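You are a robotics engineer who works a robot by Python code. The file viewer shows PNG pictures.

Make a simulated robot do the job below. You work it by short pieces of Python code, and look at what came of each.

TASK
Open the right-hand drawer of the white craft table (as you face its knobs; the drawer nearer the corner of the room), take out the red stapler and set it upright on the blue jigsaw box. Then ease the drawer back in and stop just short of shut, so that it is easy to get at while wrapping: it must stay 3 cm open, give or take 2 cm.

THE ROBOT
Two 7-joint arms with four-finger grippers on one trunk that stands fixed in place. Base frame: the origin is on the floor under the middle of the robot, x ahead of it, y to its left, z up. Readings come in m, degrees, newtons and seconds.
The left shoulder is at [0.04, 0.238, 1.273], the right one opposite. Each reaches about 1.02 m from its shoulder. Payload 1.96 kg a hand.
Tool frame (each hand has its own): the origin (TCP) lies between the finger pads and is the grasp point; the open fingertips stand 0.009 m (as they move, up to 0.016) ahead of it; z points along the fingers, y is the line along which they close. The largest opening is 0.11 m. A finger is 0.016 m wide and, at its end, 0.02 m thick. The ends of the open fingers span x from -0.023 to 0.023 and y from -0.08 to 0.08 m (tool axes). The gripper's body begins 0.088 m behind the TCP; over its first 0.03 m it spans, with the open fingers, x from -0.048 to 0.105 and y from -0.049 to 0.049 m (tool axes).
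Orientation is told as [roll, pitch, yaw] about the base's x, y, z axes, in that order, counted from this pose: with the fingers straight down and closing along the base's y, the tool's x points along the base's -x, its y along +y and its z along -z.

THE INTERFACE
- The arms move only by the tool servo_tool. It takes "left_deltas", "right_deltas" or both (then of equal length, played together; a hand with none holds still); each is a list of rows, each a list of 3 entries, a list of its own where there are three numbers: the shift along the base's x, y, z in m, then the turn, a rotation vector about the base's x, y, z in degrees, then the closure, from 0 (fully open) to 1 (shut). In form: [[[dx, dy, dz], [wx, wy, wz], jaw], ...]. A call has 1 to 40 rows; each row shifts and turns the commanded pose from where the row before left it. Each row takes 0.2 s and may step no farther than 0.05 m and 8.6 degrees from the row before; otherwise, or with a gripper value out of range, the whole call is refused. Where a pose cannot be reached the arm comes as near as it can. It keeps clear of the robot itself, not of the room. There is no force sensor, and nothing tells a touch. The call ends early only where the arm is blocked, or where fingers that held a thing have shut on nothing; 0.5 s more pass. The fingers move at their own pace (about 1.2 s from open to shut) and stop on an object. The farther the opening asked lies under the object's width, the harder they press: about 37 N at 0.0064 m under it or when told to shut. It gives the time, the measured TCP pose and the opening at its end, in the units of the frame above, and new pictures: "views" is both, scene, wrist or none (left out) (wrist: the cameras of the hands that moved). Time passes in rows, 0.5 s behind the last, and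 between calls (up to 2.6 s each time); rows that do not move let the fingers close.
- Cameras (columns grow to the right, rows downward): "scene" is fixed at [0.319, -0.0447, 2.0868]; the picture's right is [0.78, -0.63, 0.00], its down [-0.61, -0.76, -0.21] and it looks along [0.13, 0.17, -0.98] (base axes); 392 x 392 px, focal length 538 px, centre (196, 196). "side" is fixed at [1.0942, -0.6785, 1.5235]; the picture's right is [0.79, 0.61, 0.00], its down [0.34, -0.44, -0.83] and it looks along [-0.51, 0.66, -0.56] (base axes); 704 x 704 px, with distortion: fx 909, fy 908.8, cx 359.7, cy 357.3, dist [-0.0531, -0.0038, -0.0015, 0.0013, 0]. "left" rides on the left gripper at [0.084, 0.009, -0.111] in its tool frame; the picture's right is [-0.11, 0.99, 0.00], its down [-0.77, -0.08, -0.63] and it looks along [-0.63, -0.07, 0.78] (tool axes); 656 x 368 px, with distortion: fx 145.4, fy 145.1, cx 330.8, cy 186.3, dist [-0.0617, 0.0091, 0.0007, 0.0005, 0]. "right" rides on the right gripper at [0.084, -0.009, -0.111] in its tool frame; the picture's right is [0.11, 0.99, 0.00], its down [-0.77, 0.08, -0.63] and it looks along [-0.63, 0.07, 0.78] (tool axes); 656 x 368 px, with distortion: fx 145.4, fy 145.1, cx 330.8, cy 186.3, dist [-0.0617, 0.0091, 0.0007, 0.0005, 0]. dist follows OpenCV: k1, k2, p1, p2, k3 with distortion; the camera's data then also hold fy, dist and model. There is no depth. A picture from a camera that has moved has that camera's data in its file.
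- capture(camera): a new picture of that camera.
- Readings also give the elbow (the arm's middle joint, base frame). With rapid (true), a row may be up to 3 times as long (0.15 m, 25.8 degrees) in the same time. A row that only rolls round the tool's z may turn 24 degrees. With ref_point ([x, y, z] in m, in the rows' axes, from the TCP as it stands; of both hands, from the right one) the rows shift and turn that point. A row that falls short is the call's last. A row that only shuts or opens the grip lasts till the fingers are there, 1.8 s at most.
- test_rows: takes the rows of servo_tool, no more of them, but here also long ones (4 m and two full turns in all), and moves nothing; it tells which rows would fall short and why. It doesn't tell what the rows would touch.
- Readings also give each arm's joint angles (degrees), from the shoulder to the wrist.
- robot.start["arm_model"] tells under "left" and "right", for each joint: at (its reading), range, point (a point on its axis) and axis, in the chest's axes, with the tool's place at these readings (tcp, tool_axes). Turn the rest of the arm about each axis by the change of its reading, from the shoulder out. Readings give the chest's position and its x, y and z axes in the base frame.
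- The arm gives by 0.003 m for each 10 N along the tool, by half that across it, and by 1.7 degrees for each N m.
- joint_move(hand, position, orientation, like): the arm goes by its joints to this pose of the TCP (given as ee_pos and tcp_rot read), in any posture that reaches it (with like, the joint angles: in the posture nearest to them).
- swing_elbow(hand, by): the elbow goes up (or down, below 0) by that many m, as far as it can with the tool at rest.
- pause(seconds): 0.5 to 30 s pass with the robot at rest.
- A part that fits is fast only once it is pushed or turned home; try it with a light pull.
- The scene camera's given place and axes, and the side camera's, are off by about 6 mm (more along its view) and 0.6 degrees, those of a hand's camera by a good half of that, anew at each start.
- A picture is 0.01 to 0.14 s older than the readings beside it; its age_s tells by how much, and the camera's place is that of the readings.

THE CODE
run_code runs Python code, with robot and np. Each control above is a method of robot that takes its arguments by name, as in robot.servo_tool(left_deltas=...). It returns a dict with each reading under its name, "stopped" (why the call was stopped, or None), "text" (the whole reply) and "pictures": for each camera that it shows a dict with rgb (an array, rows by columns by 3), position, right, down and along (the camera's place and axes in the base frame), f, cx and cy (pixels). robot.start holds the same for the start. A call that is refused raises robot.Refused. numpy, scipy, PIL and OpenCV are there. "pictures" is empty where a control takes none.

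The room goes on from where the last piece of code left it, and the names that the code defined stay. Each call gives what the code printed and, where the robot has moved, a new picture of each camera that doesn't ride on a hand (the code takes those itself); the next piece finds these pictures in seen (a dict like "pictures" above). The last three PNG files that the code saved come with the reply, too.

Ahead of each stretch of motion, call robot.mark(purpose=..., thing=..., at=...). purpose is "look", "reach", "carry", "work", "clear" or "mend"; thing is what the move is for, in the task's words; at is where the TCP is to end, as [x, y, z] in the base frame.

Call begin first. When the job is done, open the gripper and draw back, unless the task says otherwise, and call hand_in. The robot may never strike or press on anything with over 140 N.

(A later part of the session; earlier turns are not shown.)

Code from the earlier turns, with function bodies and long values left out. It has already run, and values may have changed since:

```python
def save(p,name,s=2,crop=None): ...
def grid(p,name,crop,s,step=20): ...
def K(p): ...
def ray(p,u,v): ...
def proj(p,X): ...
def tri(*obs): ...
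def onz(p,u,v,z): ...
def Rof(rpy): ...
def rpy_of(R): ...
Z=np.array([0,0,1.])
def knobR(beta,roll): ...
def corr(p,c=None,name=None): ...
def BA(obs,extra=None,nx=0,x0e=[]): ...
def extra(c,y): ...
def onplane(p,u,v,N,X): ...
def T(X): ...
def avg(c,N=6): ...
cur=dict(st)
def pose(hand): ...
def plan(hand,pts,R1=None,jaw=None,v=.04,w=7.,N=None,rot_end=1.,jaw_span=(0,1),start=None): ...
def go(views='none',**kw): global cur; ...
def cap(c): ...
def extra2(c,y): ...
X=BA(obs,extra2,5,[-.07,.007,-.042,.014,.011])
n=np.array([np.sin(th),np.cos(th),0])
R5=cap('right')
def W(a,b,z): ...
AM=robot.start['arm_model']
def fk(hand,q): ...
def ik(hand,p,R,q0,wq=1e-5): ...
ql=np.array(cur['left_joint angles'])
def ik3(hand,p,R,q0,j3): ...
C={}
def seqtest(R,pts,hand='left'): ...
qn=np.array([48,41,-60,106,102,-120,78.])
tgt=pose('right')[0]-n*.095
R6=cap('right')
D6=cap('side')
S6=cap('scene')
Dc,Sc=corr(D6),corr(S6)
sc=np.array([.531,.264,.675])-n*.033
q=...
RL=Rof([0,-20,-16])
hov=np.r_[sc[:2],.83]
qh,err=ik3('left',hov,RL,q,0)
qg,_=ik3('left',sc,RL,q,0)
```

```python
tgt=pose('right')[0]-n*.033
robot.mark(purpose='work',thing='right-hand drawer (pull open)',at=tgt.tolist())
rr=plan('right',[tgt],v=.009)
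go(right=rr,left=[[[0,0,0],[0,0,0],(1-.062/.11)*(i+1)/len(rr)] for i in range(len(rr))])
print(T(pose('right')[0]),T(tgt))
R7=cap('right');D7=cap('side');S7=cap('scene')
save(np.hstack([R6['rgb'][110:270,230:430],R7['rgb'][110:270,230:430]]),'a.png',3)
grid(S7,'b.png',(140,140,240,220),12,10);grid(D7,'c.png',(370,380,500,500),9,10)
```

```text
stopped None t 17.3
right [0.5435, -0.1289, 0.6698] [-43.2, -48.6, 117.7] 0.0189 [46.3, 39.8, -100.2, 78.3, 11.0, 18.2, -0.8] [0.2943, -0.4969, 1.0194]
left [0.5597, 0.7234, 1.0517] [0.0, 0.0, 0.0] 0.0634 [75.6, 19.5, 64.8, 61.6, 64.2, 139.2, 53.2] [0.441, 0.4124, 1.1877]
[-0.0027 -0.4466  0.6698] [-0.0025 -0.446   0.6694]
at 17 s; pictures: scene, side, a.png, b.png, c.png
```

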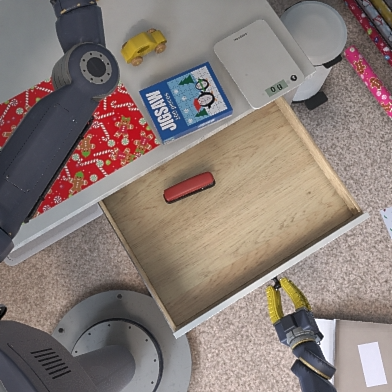

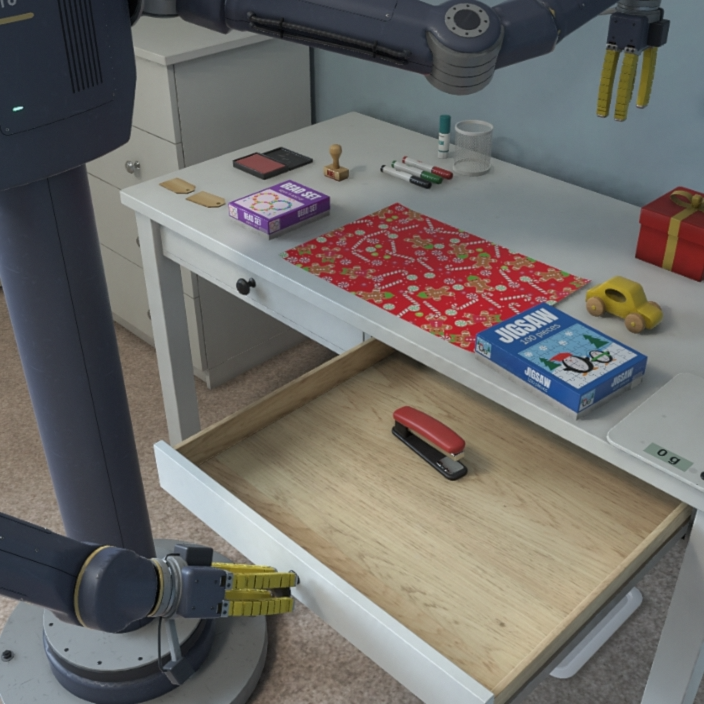

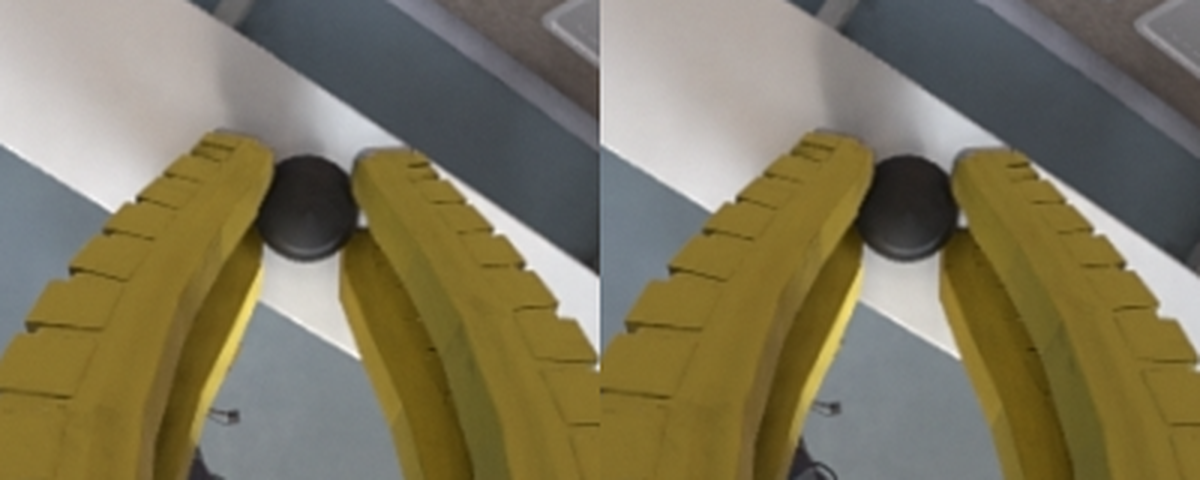

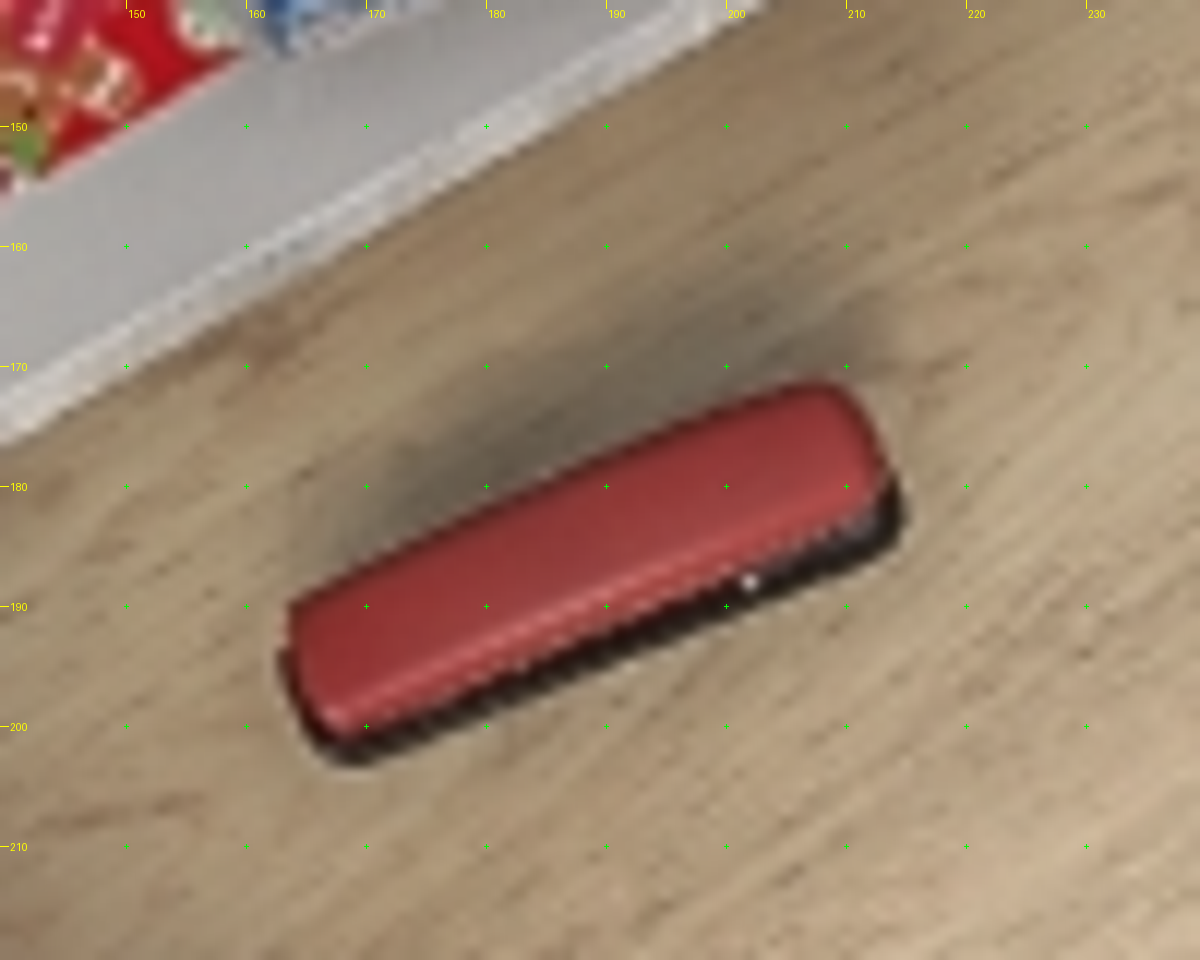

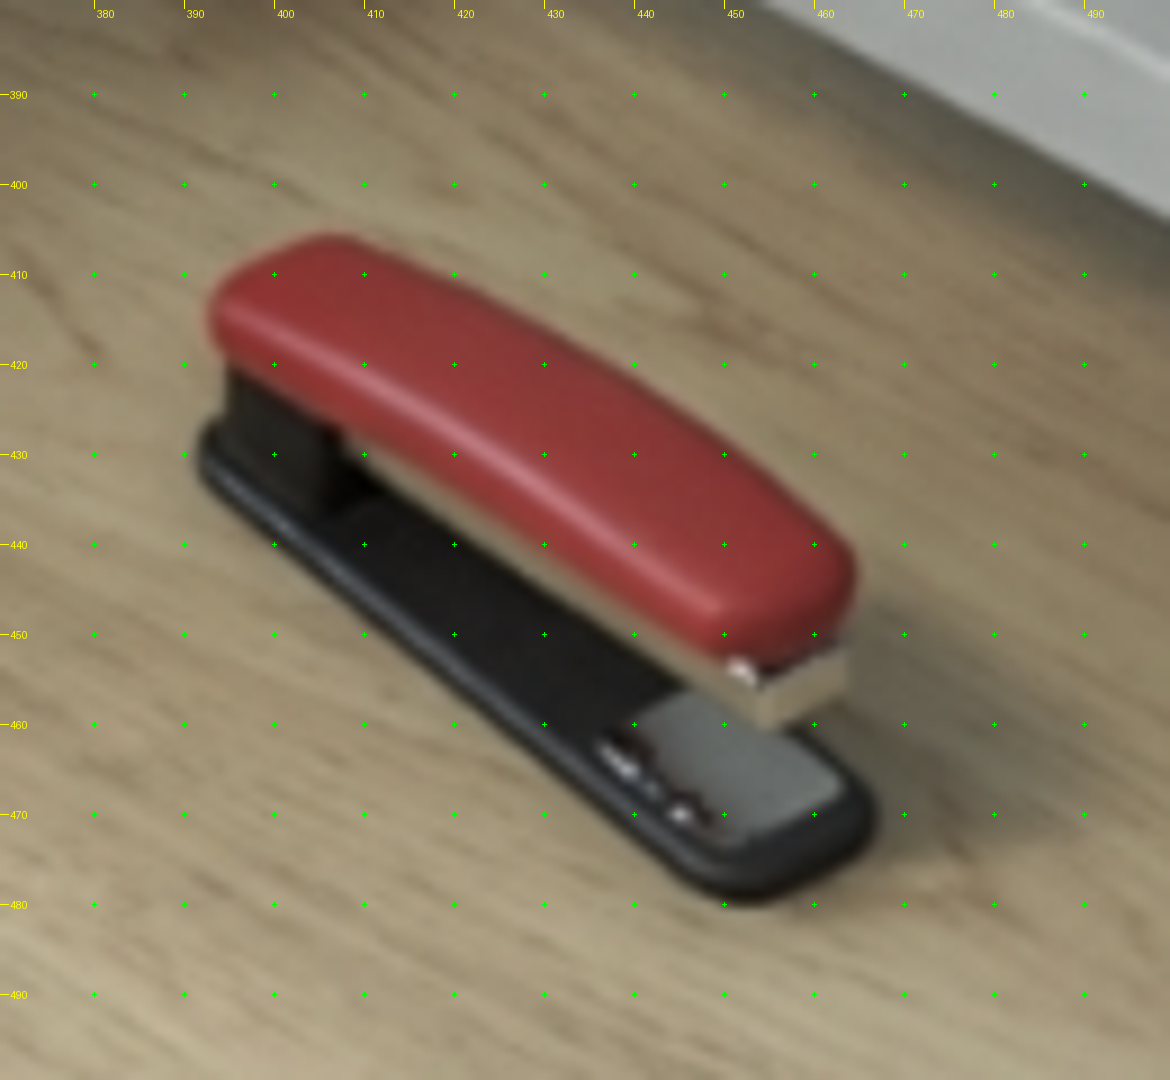

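```python
Dc,Sc=corr(D7),corr(S7)
a,b=onz(Sc,171,202.9,.638),onz(Sc,211,186.6,.638);print(a,b,np.degrees(np.arctan2(*(b-a)[1::-1])))
a,b=onz(Dc,395,435.8,.638),onz(Dc,444,476.5,.638);print(a,b,np.degrees(np.arctan2(*(b-a)[1::-1])))
hov=np.array([.524,.228,.865]);RH=Rof([0,-24,-17])
qh,err=ik3('left',hov,RH,qh,6);print(qh.round(1),err)
robot.mark(purpose='reach',thing='red stapler',at=hov.tolist())
try:
    r=robot.joint_move(hand='left',position=hov.tolist(),orientation=[0,-24,-17],like=qh.tolist());cur.update(r);print(r['text'])
except robot.Refused as ex: print(ex)
L8=cap('left');D8=cap('side');S8=cap('scene');pose8=pose('left')
save(L8,'a.png',2);grid(L8,'b.png',(250,60,410,220),7,10)
```

```text
[0.465  0.2302 0.638 ] [0.5809 0.1959 0.638 ] -16.48584466310468
[0.4691 0.2318 0.638 ] [0.5807 0.1981 0.638 ] -16.802810561859875
[ 13.5  -3.9   6.  122.8 122.5 150.   97.7] 1.946799319999486e-14
time_s: 20.9
left_ee_pos: [0.5241, 0.2291, 0.8651]
left_tcp_rot: [0.0, -23.7, -16.8]
left_opening: 0.0634
left_joint angles: [13.9, -6.6, 8.3, 122.6, 119.0, 150.9, 93.4]
left_elbow: [0.1759, 0.1945, 0.8536]
right_ee_pos: [0.5435, -0.129, 0.6698]
right_tcp_rot: [-43.2, -48.6, 117.7]
right_opening: 0.0189
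right_joint angles: [46.3, 39.8, -100.2, 78.3, 10.9, 18.2, -0.8]
right_elbow: [0.2943, -0.4969, 1.0194]
chest position: [-0.0002, 0.001, 1.2728]
chest axes: [[1.0, 0.0, 0.0001], [0.0, 1.0, -0.0002], [-0.0001, 0.0002, 1.0]]
at 21 s; pictures: scene, side, a.png, b.png
```

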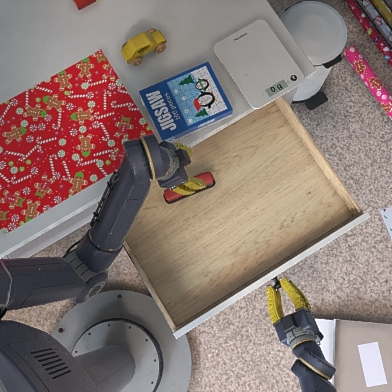

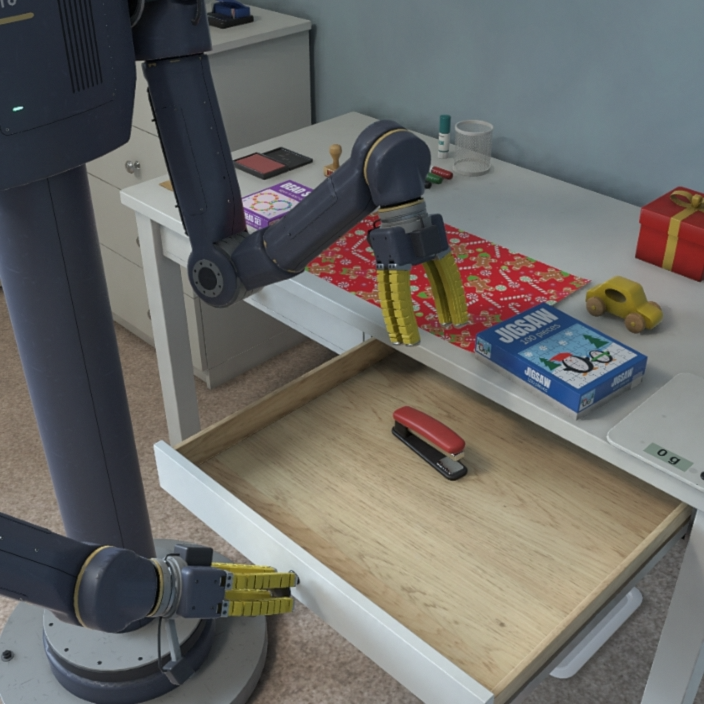

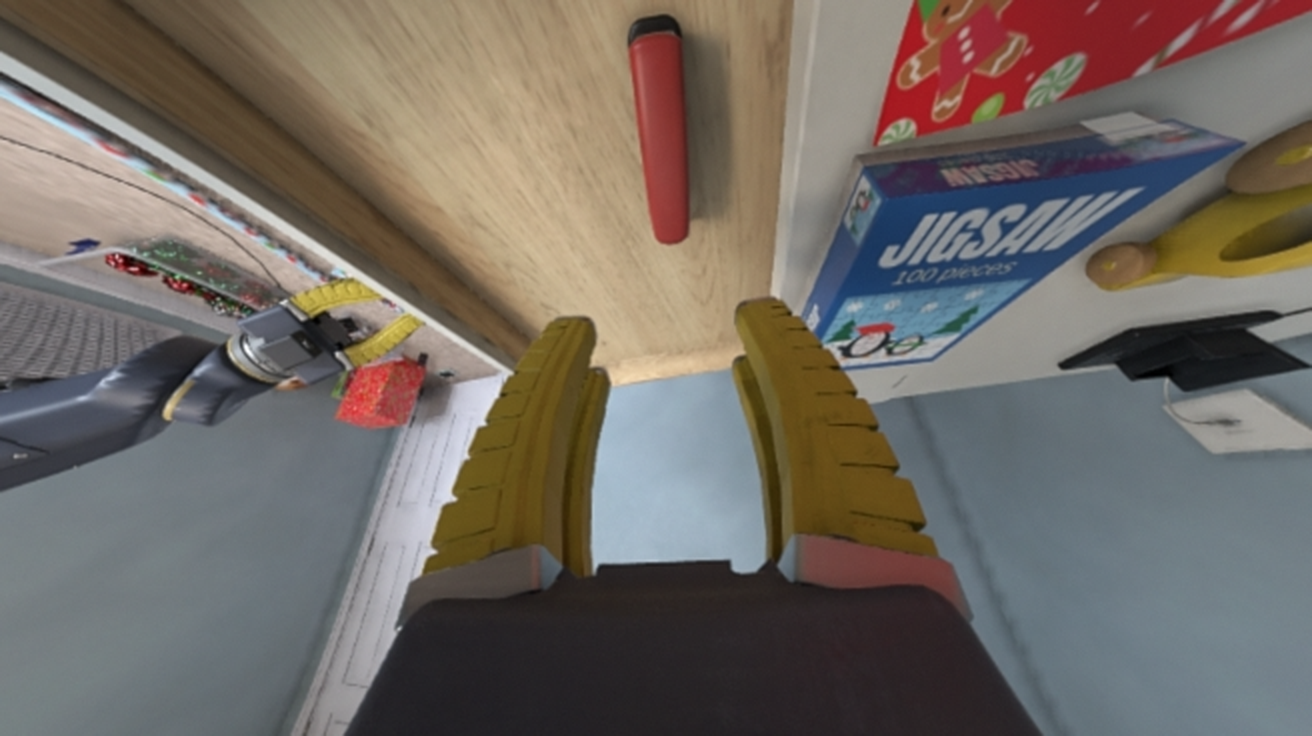

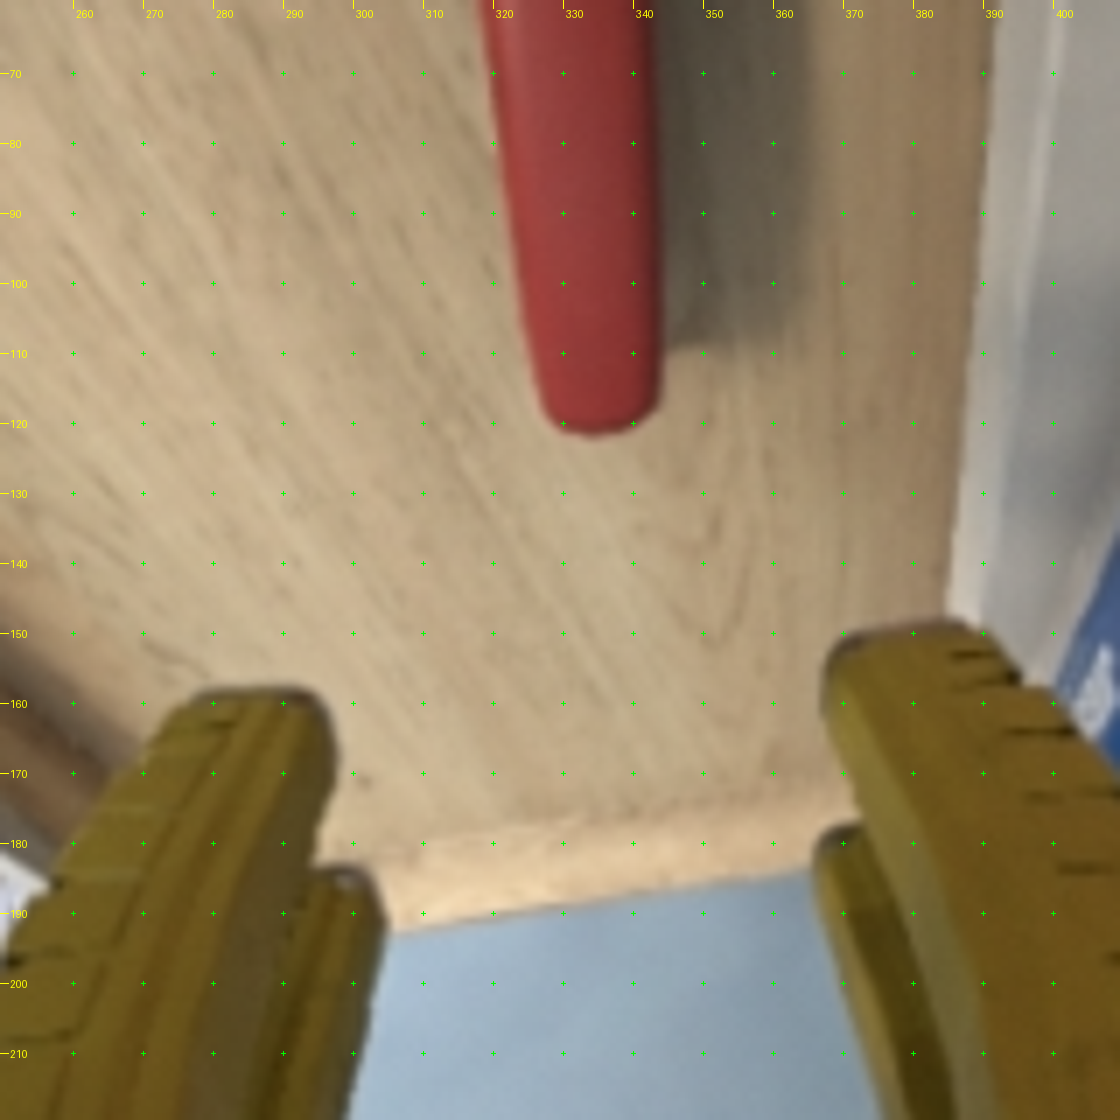

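```python
Lc=corr(L8)
for uv,z in [((334.5,121.7),.688),((327.5,16),.674),((327,7.5),.642),((319,70),.685),((343.3,70),.685)]: print(uv,onz(Lc,*uv,z))
print('edge',T(onz(Lc,400,65,.75)),T(onz(Lc,391,140,.75)), 'box',onz(Lc,441,99,.794),onz(Lc,622,71.5,.794),onz(Lc,466.5,182,.794))
t,R=pose8
print(proj(Lc,[t+R@x for x in [[.016,-.0317,.0085],[.016,.0317,.0085],[-.014,-.0317,.0085],[-.014,.0317,.0085]]]))
ax=np.array([np.cos(np.radians(16.7)),-np.sin(np.radians(16.7)),0]);ay=np.cross(Z,ax)
sc=np.array([.5275,.2315,.675])
for uv in [(425,437.5),(425,430),(425,459.5),(407,426),(395,419.5),(449,453)]:
    x=onplane(corr(D7),*uv,ay,sc-ay*.017);print(uv,((x-sc)@ax).round(4),x[2].round(4))
RL=Rof([0,-18,-16.7])
gp=sc-ax*.004;gp[2]=.674
box=np.mean([X[k] for k in ['FL','FR','BL','BR']],0);print(box)
down=plan('left',[np.r_[gp[:2],.78],gp],RL,v=.024,rot_end=.8)
pl=np.r_[box[:2]-ax[:2]*.004,gp[2]+.794-.638+.004];RP=Rof([0,-18,-14.3])
carry=plan('left',[np.r_[gp[:2],.78],np.r_[gp[:2]+[.025,0],.87],np.r_[pl[:2],.88],pl],RP,v=.028,start=(gp,RL))
print(len(down),len(carry),robot.test_rows(left_deltas=down+carry+[[[0,0,.06],[0,0,0],.4]])['text'])
print((gp+np.cumsum([r[0] for r in carry],0)).round(3))
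```

```text
(334.5, 121.7) [0.5976 0.2109 0.688 ]
(327.5, 16) [0.4598 0.2556 0.674 ]
(327, 7.5) [0.458  0.2565 0.642 ]
(319, 70) [0.5049 0.2222 0.685 ]
(343.3, 70) [0.5191 0.2552 0.685 ]
edge [-0.0953 -0.0086  0.75  ] [ 0.0211 -0.0081  0.75  ] box [0.5334 0.3456 0.794 ] [0.5698 0.4935 0.794 ] [0.7765 0.451  0.794 ]
[[298.50493091 164.08212887]
 [367.28984094 157.93935919]
 [305.27998362 188.63423183]
 [365.79552442 183.92059672]]
(425, 437.5) 0.0147 0.6811
(425, 430) 0.0139 0.6945
(425, 459.5) 0.0172 0.6407
(407, 426) -0.0274 0.6757
(395, 419.5) -0.0564 0.6697
(449, 453) 0.0679 0.6876
[0.648525 0.390225 0.7943  ]
10 17 every row is in reach
[[0.524 0.233 0.683]
 [0.524 0.233 0.7  ]
 [0.524 0.233 0.727]
 [0.525 0.233 0.753]
 [0.527 0.233 0.779]
 [0.531 0.233 0.805]
 [0.538 0.233 0.831]
 [0.549 0.242 0.852]
 [0.563 0.261 0.864]
 [0.578 0.282 0.871]
 [0.592 0.304 0.874]
 [0.605 0.326 0.876]
 [0.619 0.349 0.876]
 [0.632 0.371 0.873]
 [0.644 0.39  0.86 ]
 [0.645 0.391 0.843]
 [0.645 0.391 0.834]]
at 21 s; pictures: scene, side
```

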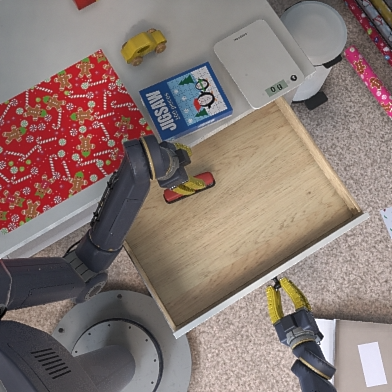

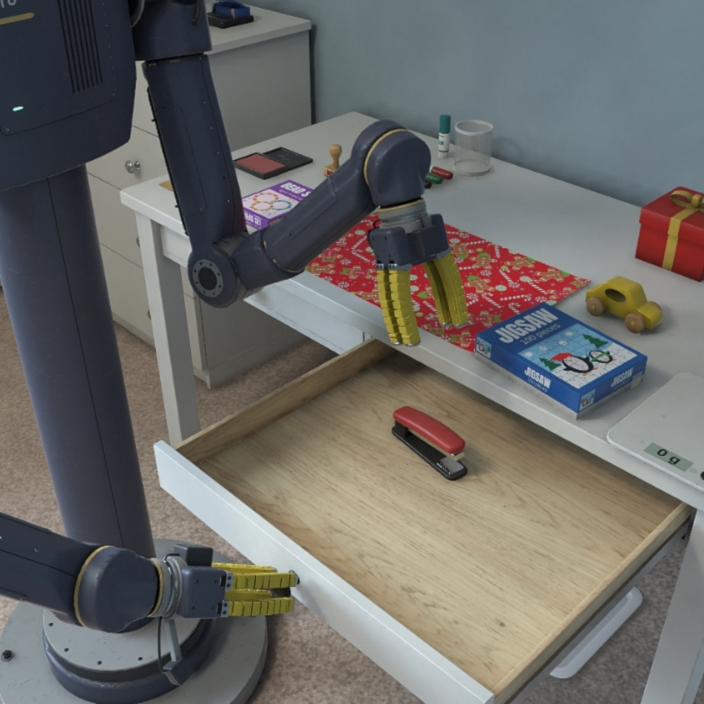

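```python
sc=np.array([.528,.2325,.678]);gp=sc-ax*.004
RL=Rof([0,-18,-17])
robot.mark(purpose='reach',thing='red stapler',at=gp.tolist())
go(left=plan('left',[np.r_[gp[:2]-[0,.002],.78],gp],RL,jaw=1-.056/.11,v=.022,rot_end=.7,jaw_span=(0,.4)))
L9=cap('left');D9=cap('side');pose9=pose('left')
save(L9,'a.png',2);grid(D9,'b.png',(330,300,530,500),5)
```

```text
stopped None t 23.5
left [0.5227, 0.2311, 0.6782] [0.0, -18.4, -17.2] 0.0569 [6.8, -9.9, 13.6, 100.0, 144.1, 107.3, 114.3] [0.121, 0.1704, 0.8431]
at 23 s; pictures: scene, side, a.png, b.png
```

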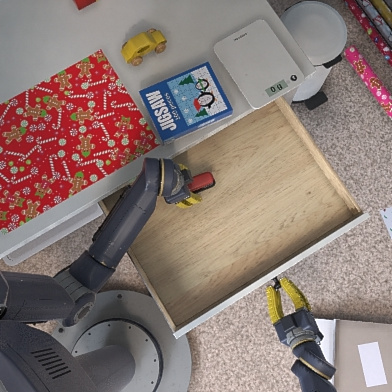

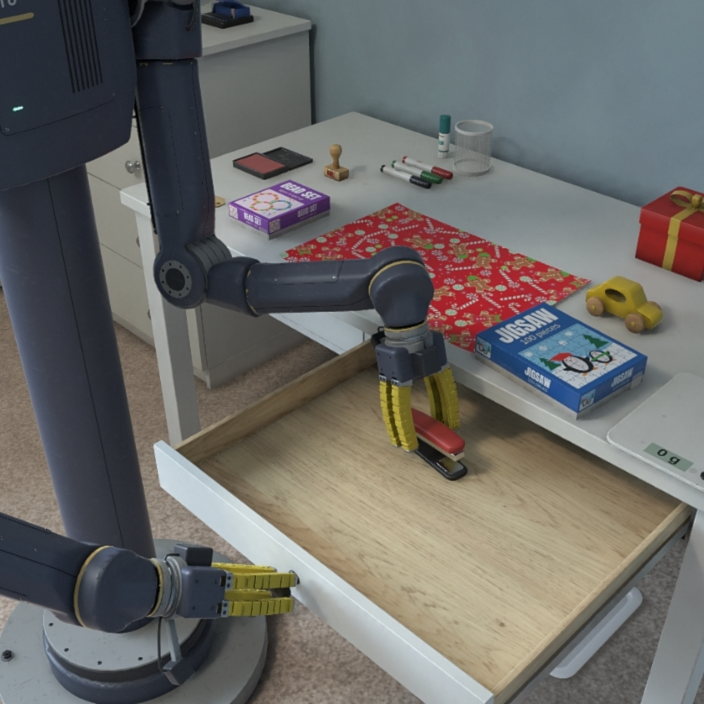

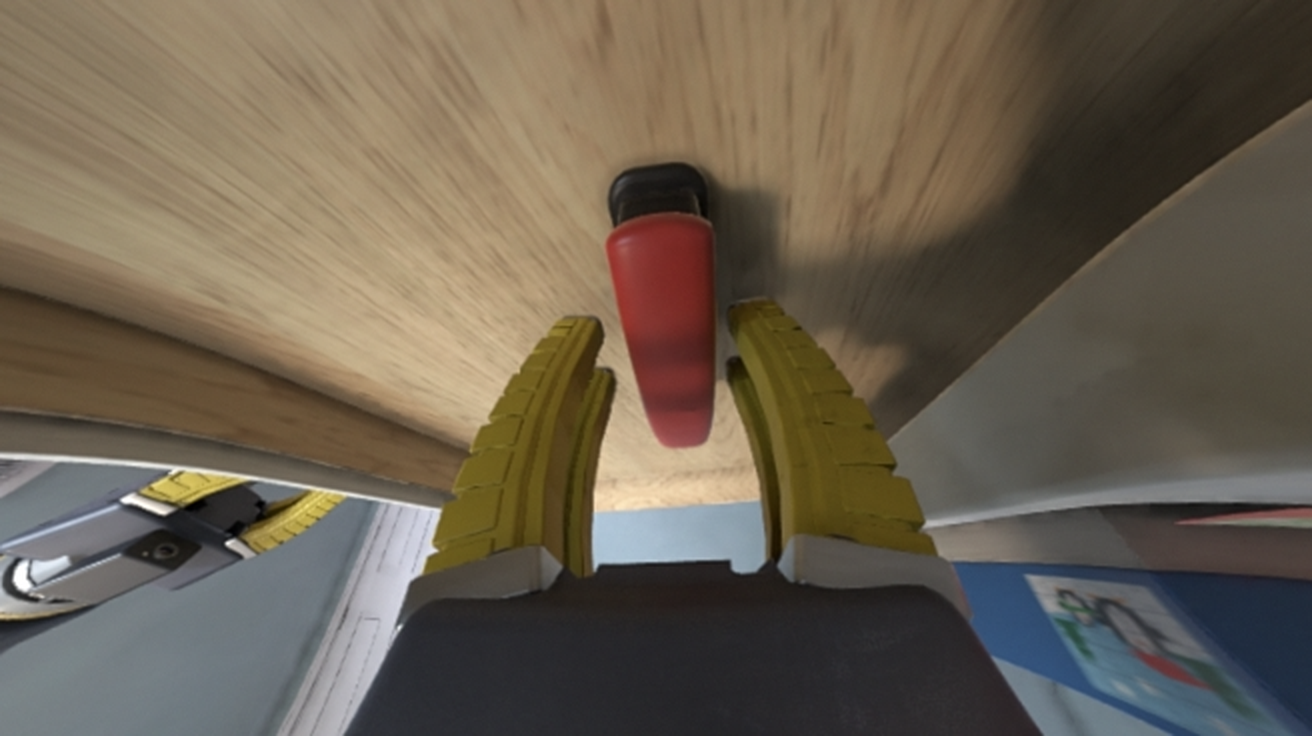

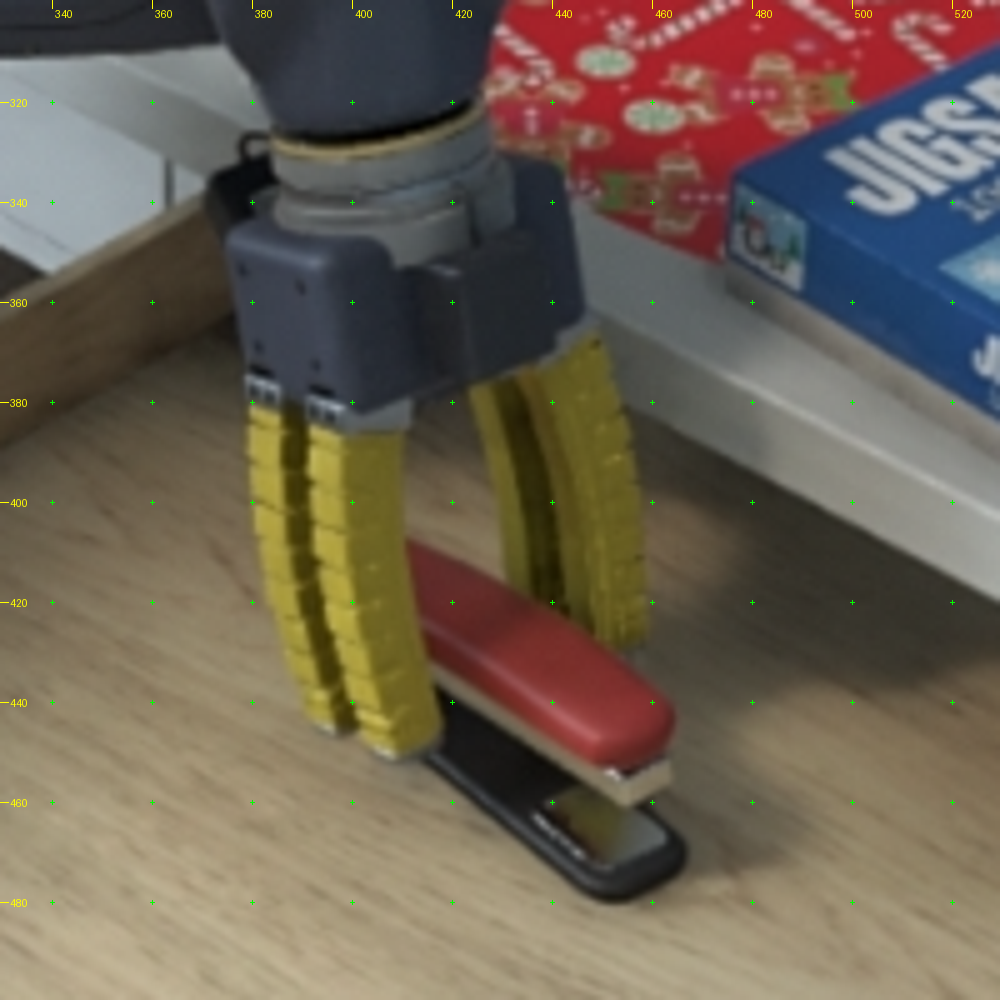

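```python
go(left=[[(ay*.002).tolist(),[0,0,0],.58],[[0,0,0],[0,0,0],1.]])
L10=cap('left');D10=cap('side');pose10=pose('left')
save(L10,'a.png',2);grid(D10,'b.png',(330,300,530,500),5)
gp=pose10[0];RP=Rof([0,-18.4,-14.3])
pl=np.r_[box[:2]-ax[:2]*.004,gp[2]+.794-.638]
carry=plan('left',[np.r_[gp[:2],.78],np.r_[gp[:2]+[.025,0],.875],np.r_[pl[:2],.885],pl+Z*.012],RP,v=.025)
print(len(carry),robot.test_rows(left_deltas=carry+[[[0,0,-.015],[0,0,0],1],[[0,0,.07],[0,0,0],.4]])['text'])
```

```text
stopped None t 24.8
left [0.5221, 0.2362, 0.6773] [0.0, -18.4, -17.2] 0.0277 [6.9, -9.8, 13.9, 99.8, 144.3, 107.2, 114.1] [0.1232, 0.1724, 0.8439]
18 every row is in reach
at 25 s; pictures: scene, side, a.png, b.png
```

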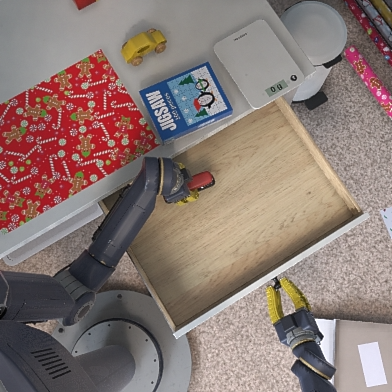

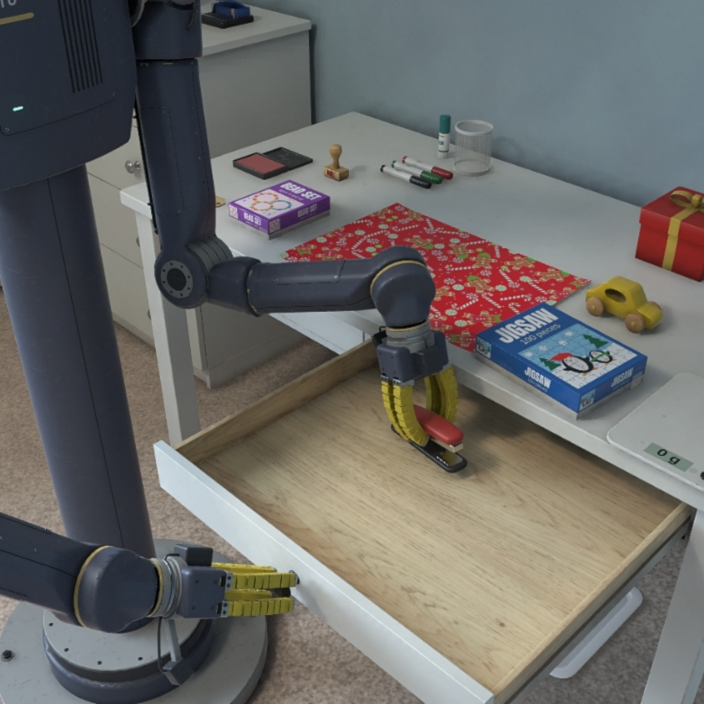

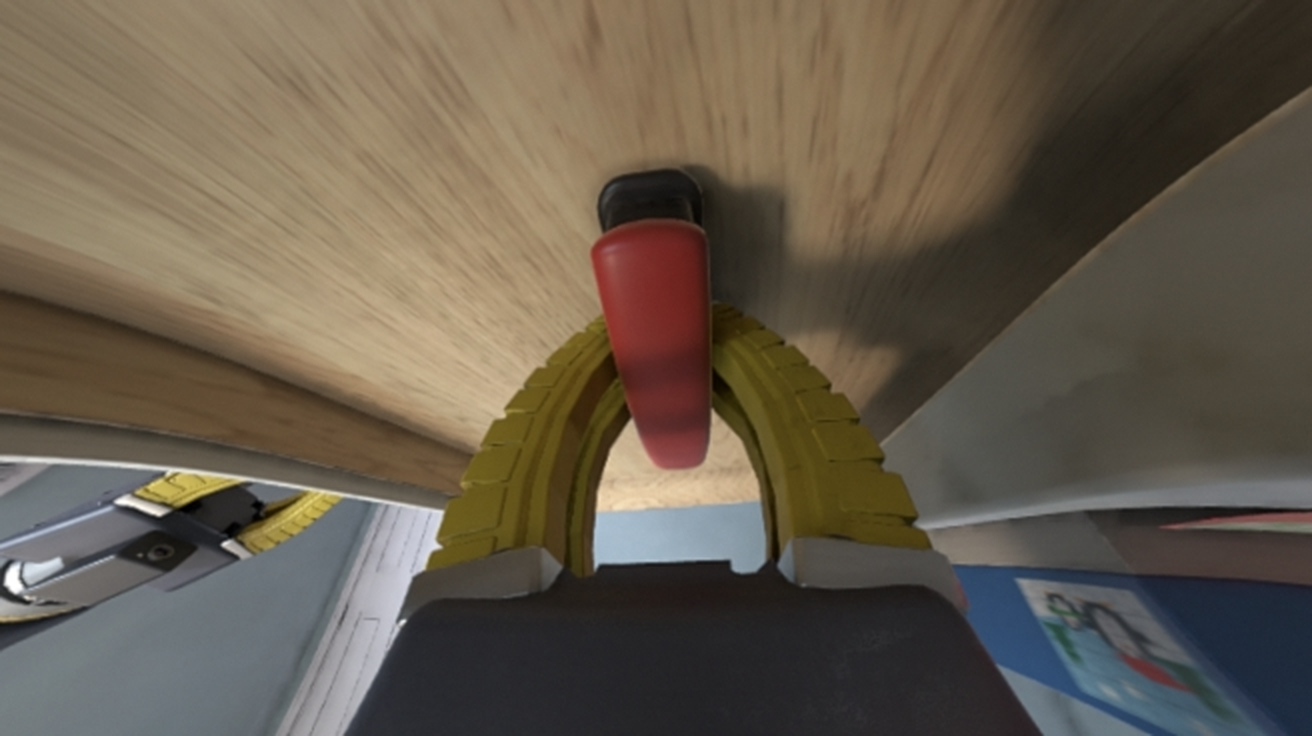

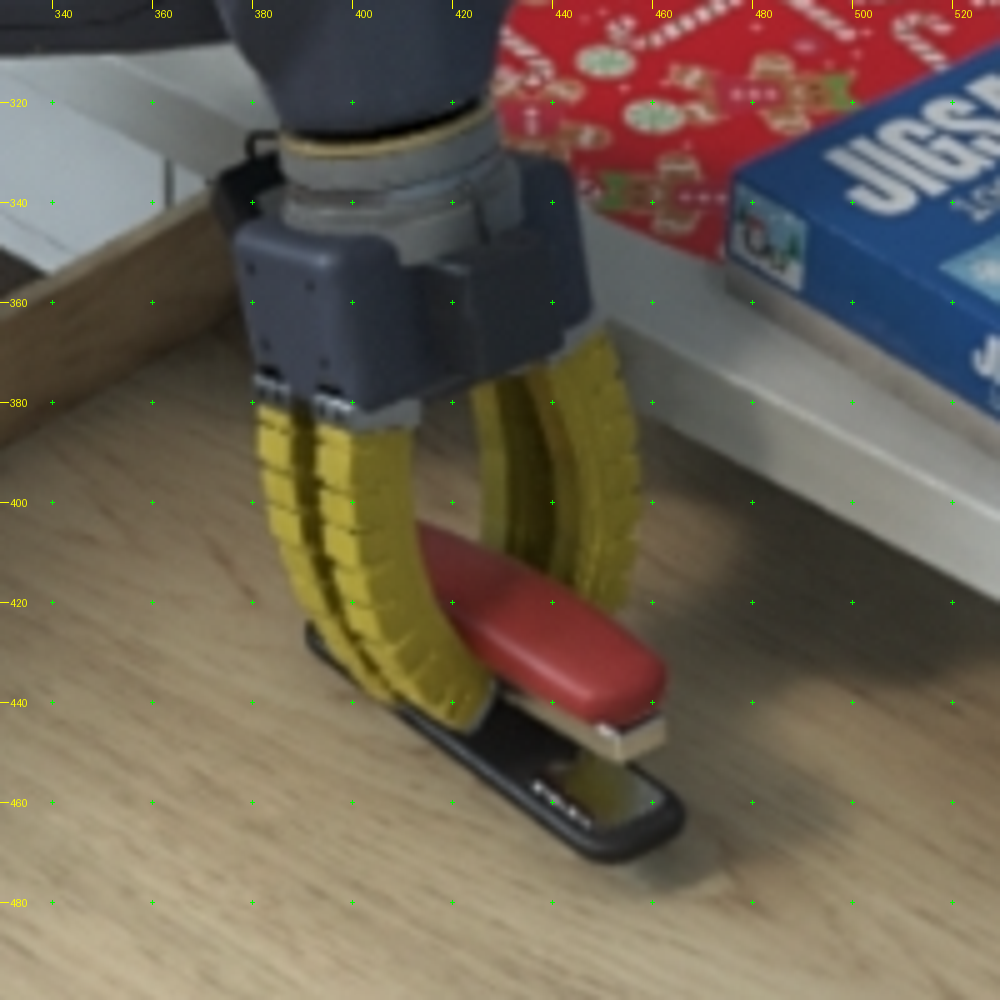

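```python
RP=Rof([0,-15.2,-14.3])
carry=plan('left',[np.r_[gp[:2]-[0,.004],.78],np.r_[gp[:2]+[.025,-.004],.87],np.r_[pl[:2],.875],pl+Z*.005],RP,v=.025)
tt=robot.test_rows(left_deltas=carry+[[[0,0,-.015],[0,0,0],1],[[0,0,.06],[0,0,0],.4]])['text'];print(tt)
if 'every' in tt:
    robot.mark(purpose='carry',thing='red stapler onto the blue jigsaw box',at=(pl-Z*.01).tolist())
    go(left=carry)
L11=cap('left');D11=cap('side');S11=cap('scene');pose11=pose('left')
save(np.hstack([p['rgb'][60:260,270:400] for p in (L9,L10,L11)]),'a.png',4);grid(D11,'b.png',(490,270,640,400),8,10);grid(S11,'c.png',(130,50,250,150),9,10)
```

```text
every row is in reach
stopped None t 28.8
left [0.6484, 0.3878, 0.8376] [0.1, -15.2, -14.3] 0.0272 [30.5, 8.4, 14.6, 88.6, 136.7, 136.0, 100.9] [0.289, 0.3126, 0.9123]
at 29 s; pictures: scene, side, a.png, b.png, c.png
```

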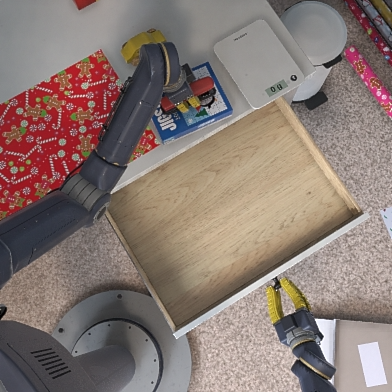

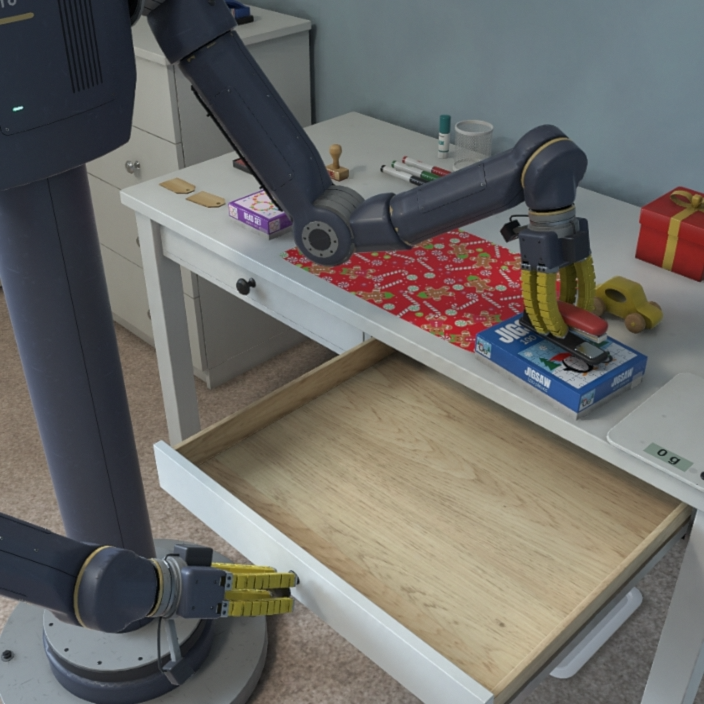

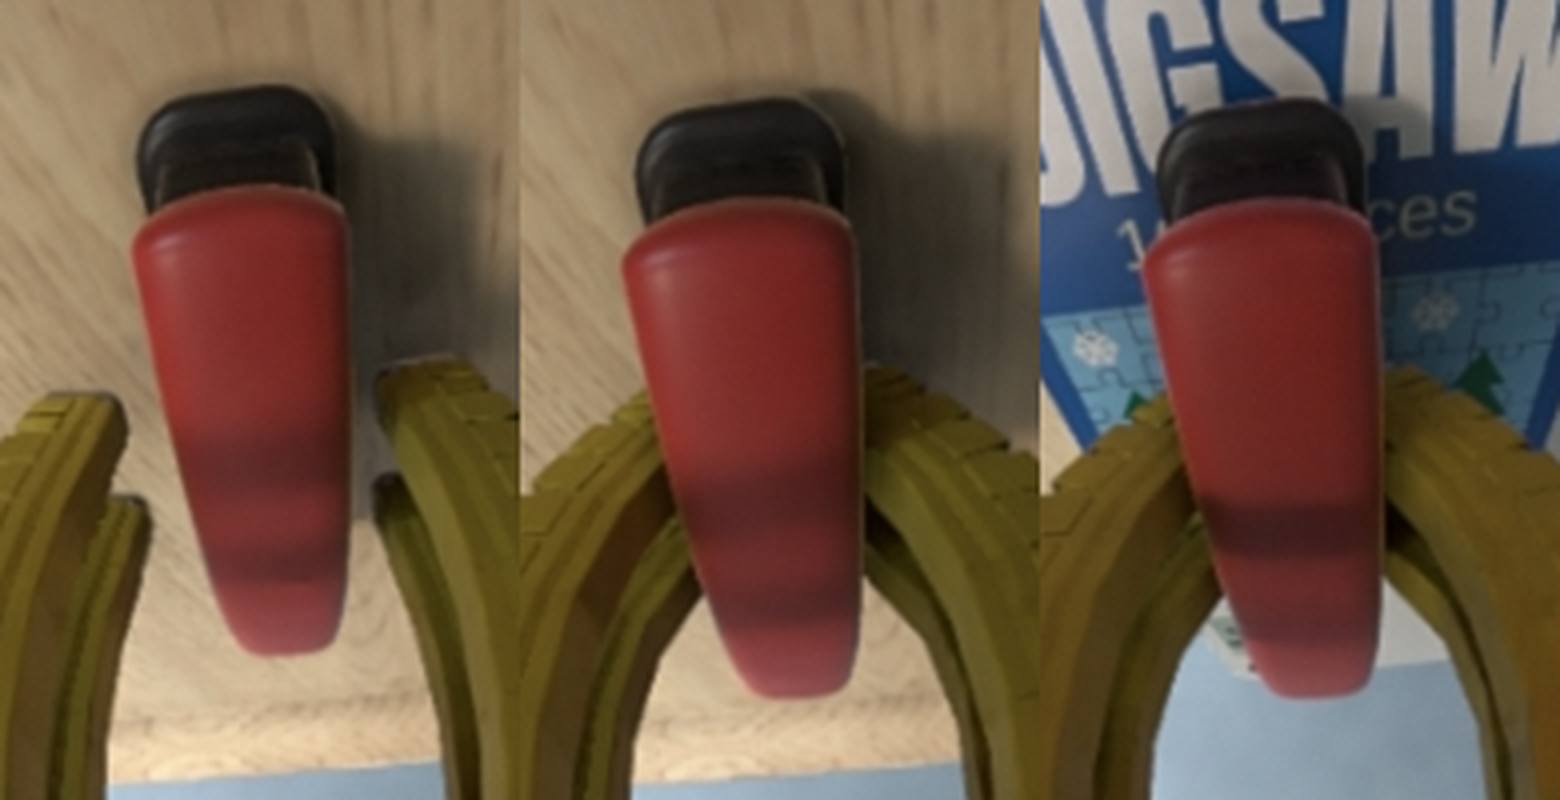

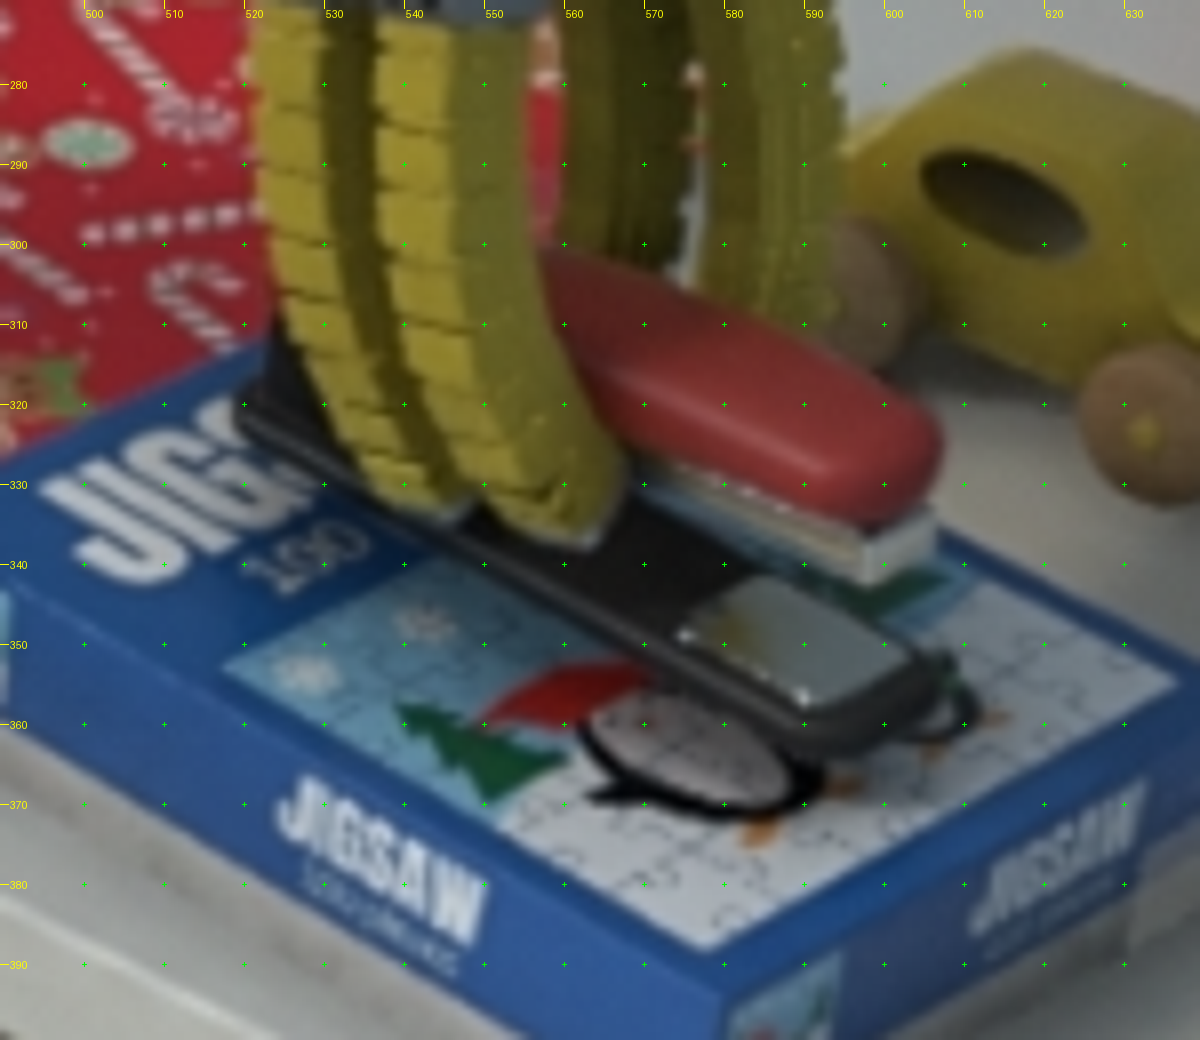

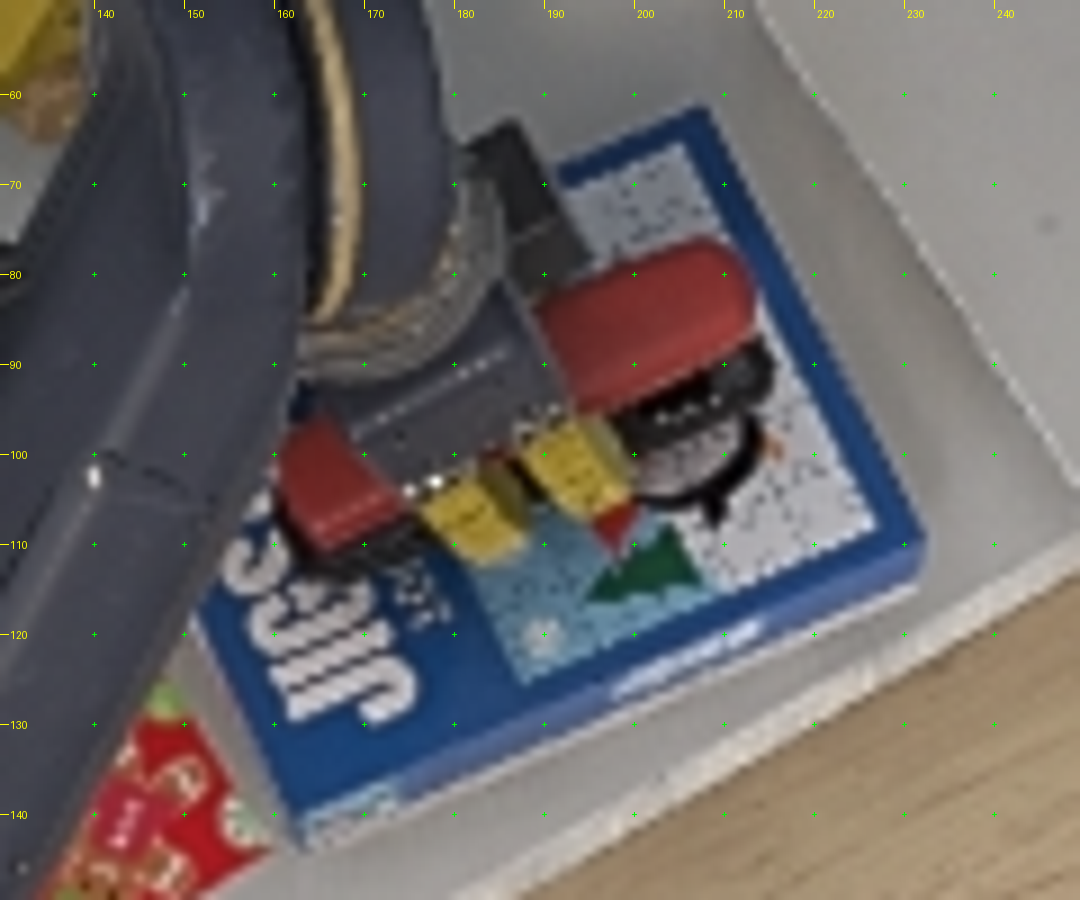

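```python
a=tri((corr(D7),452,480),(corr(S7),213.5,185.5));b=tri((corr(D11),594,364.5),(corr(S11),214.5,94.5));print(a,b)
a=tri((corr(D7),392,433),(corr(S7),167.5,203));b=tri((corr(D11),519.3,324.5),(corr(S11),165,114));print(a,b)
tgt=np.r_[pose11[0][:2]+[-.001,.002],.8235]
robot.mark(purpose='carry',thing='red stapler onto the blue jigsaw box',at=tgt.tolist())
go(left=plan('left',[tgt],N=4))
L12=cap('left');D12=cap('side')
save(np.hstack([p['rgb'][60:260,270:400] for p in (L11,L12)]),'a.png',4);grid(D12,'b.png',(490,270,640,400),8,10)
```

```text
(array([0.5913, 0.1967, 0.6367]), [0.0036, 0.0036]) (array([0.7156, 0.3523, 0.806 ]), [0.0028, 0.0028])
(array([0.4583, 0.2375, 0.6345]), [0.0009, 0.0009]) (array([0.5811, 0.3893, 0.8039]), [0.0007, 0.0007])
stopped None t 29.8
left [0.6464, 0.3917, 0.8256] [0.1, -15.2, -14.3] 0.0272 [30.0, 7.6, 16.0, 87.8, 137.1, 133.6, 100.9] [0.2866, 0.3053, 0.9088]
at 30 s; pictures: scene, side, a.png, b.png
```

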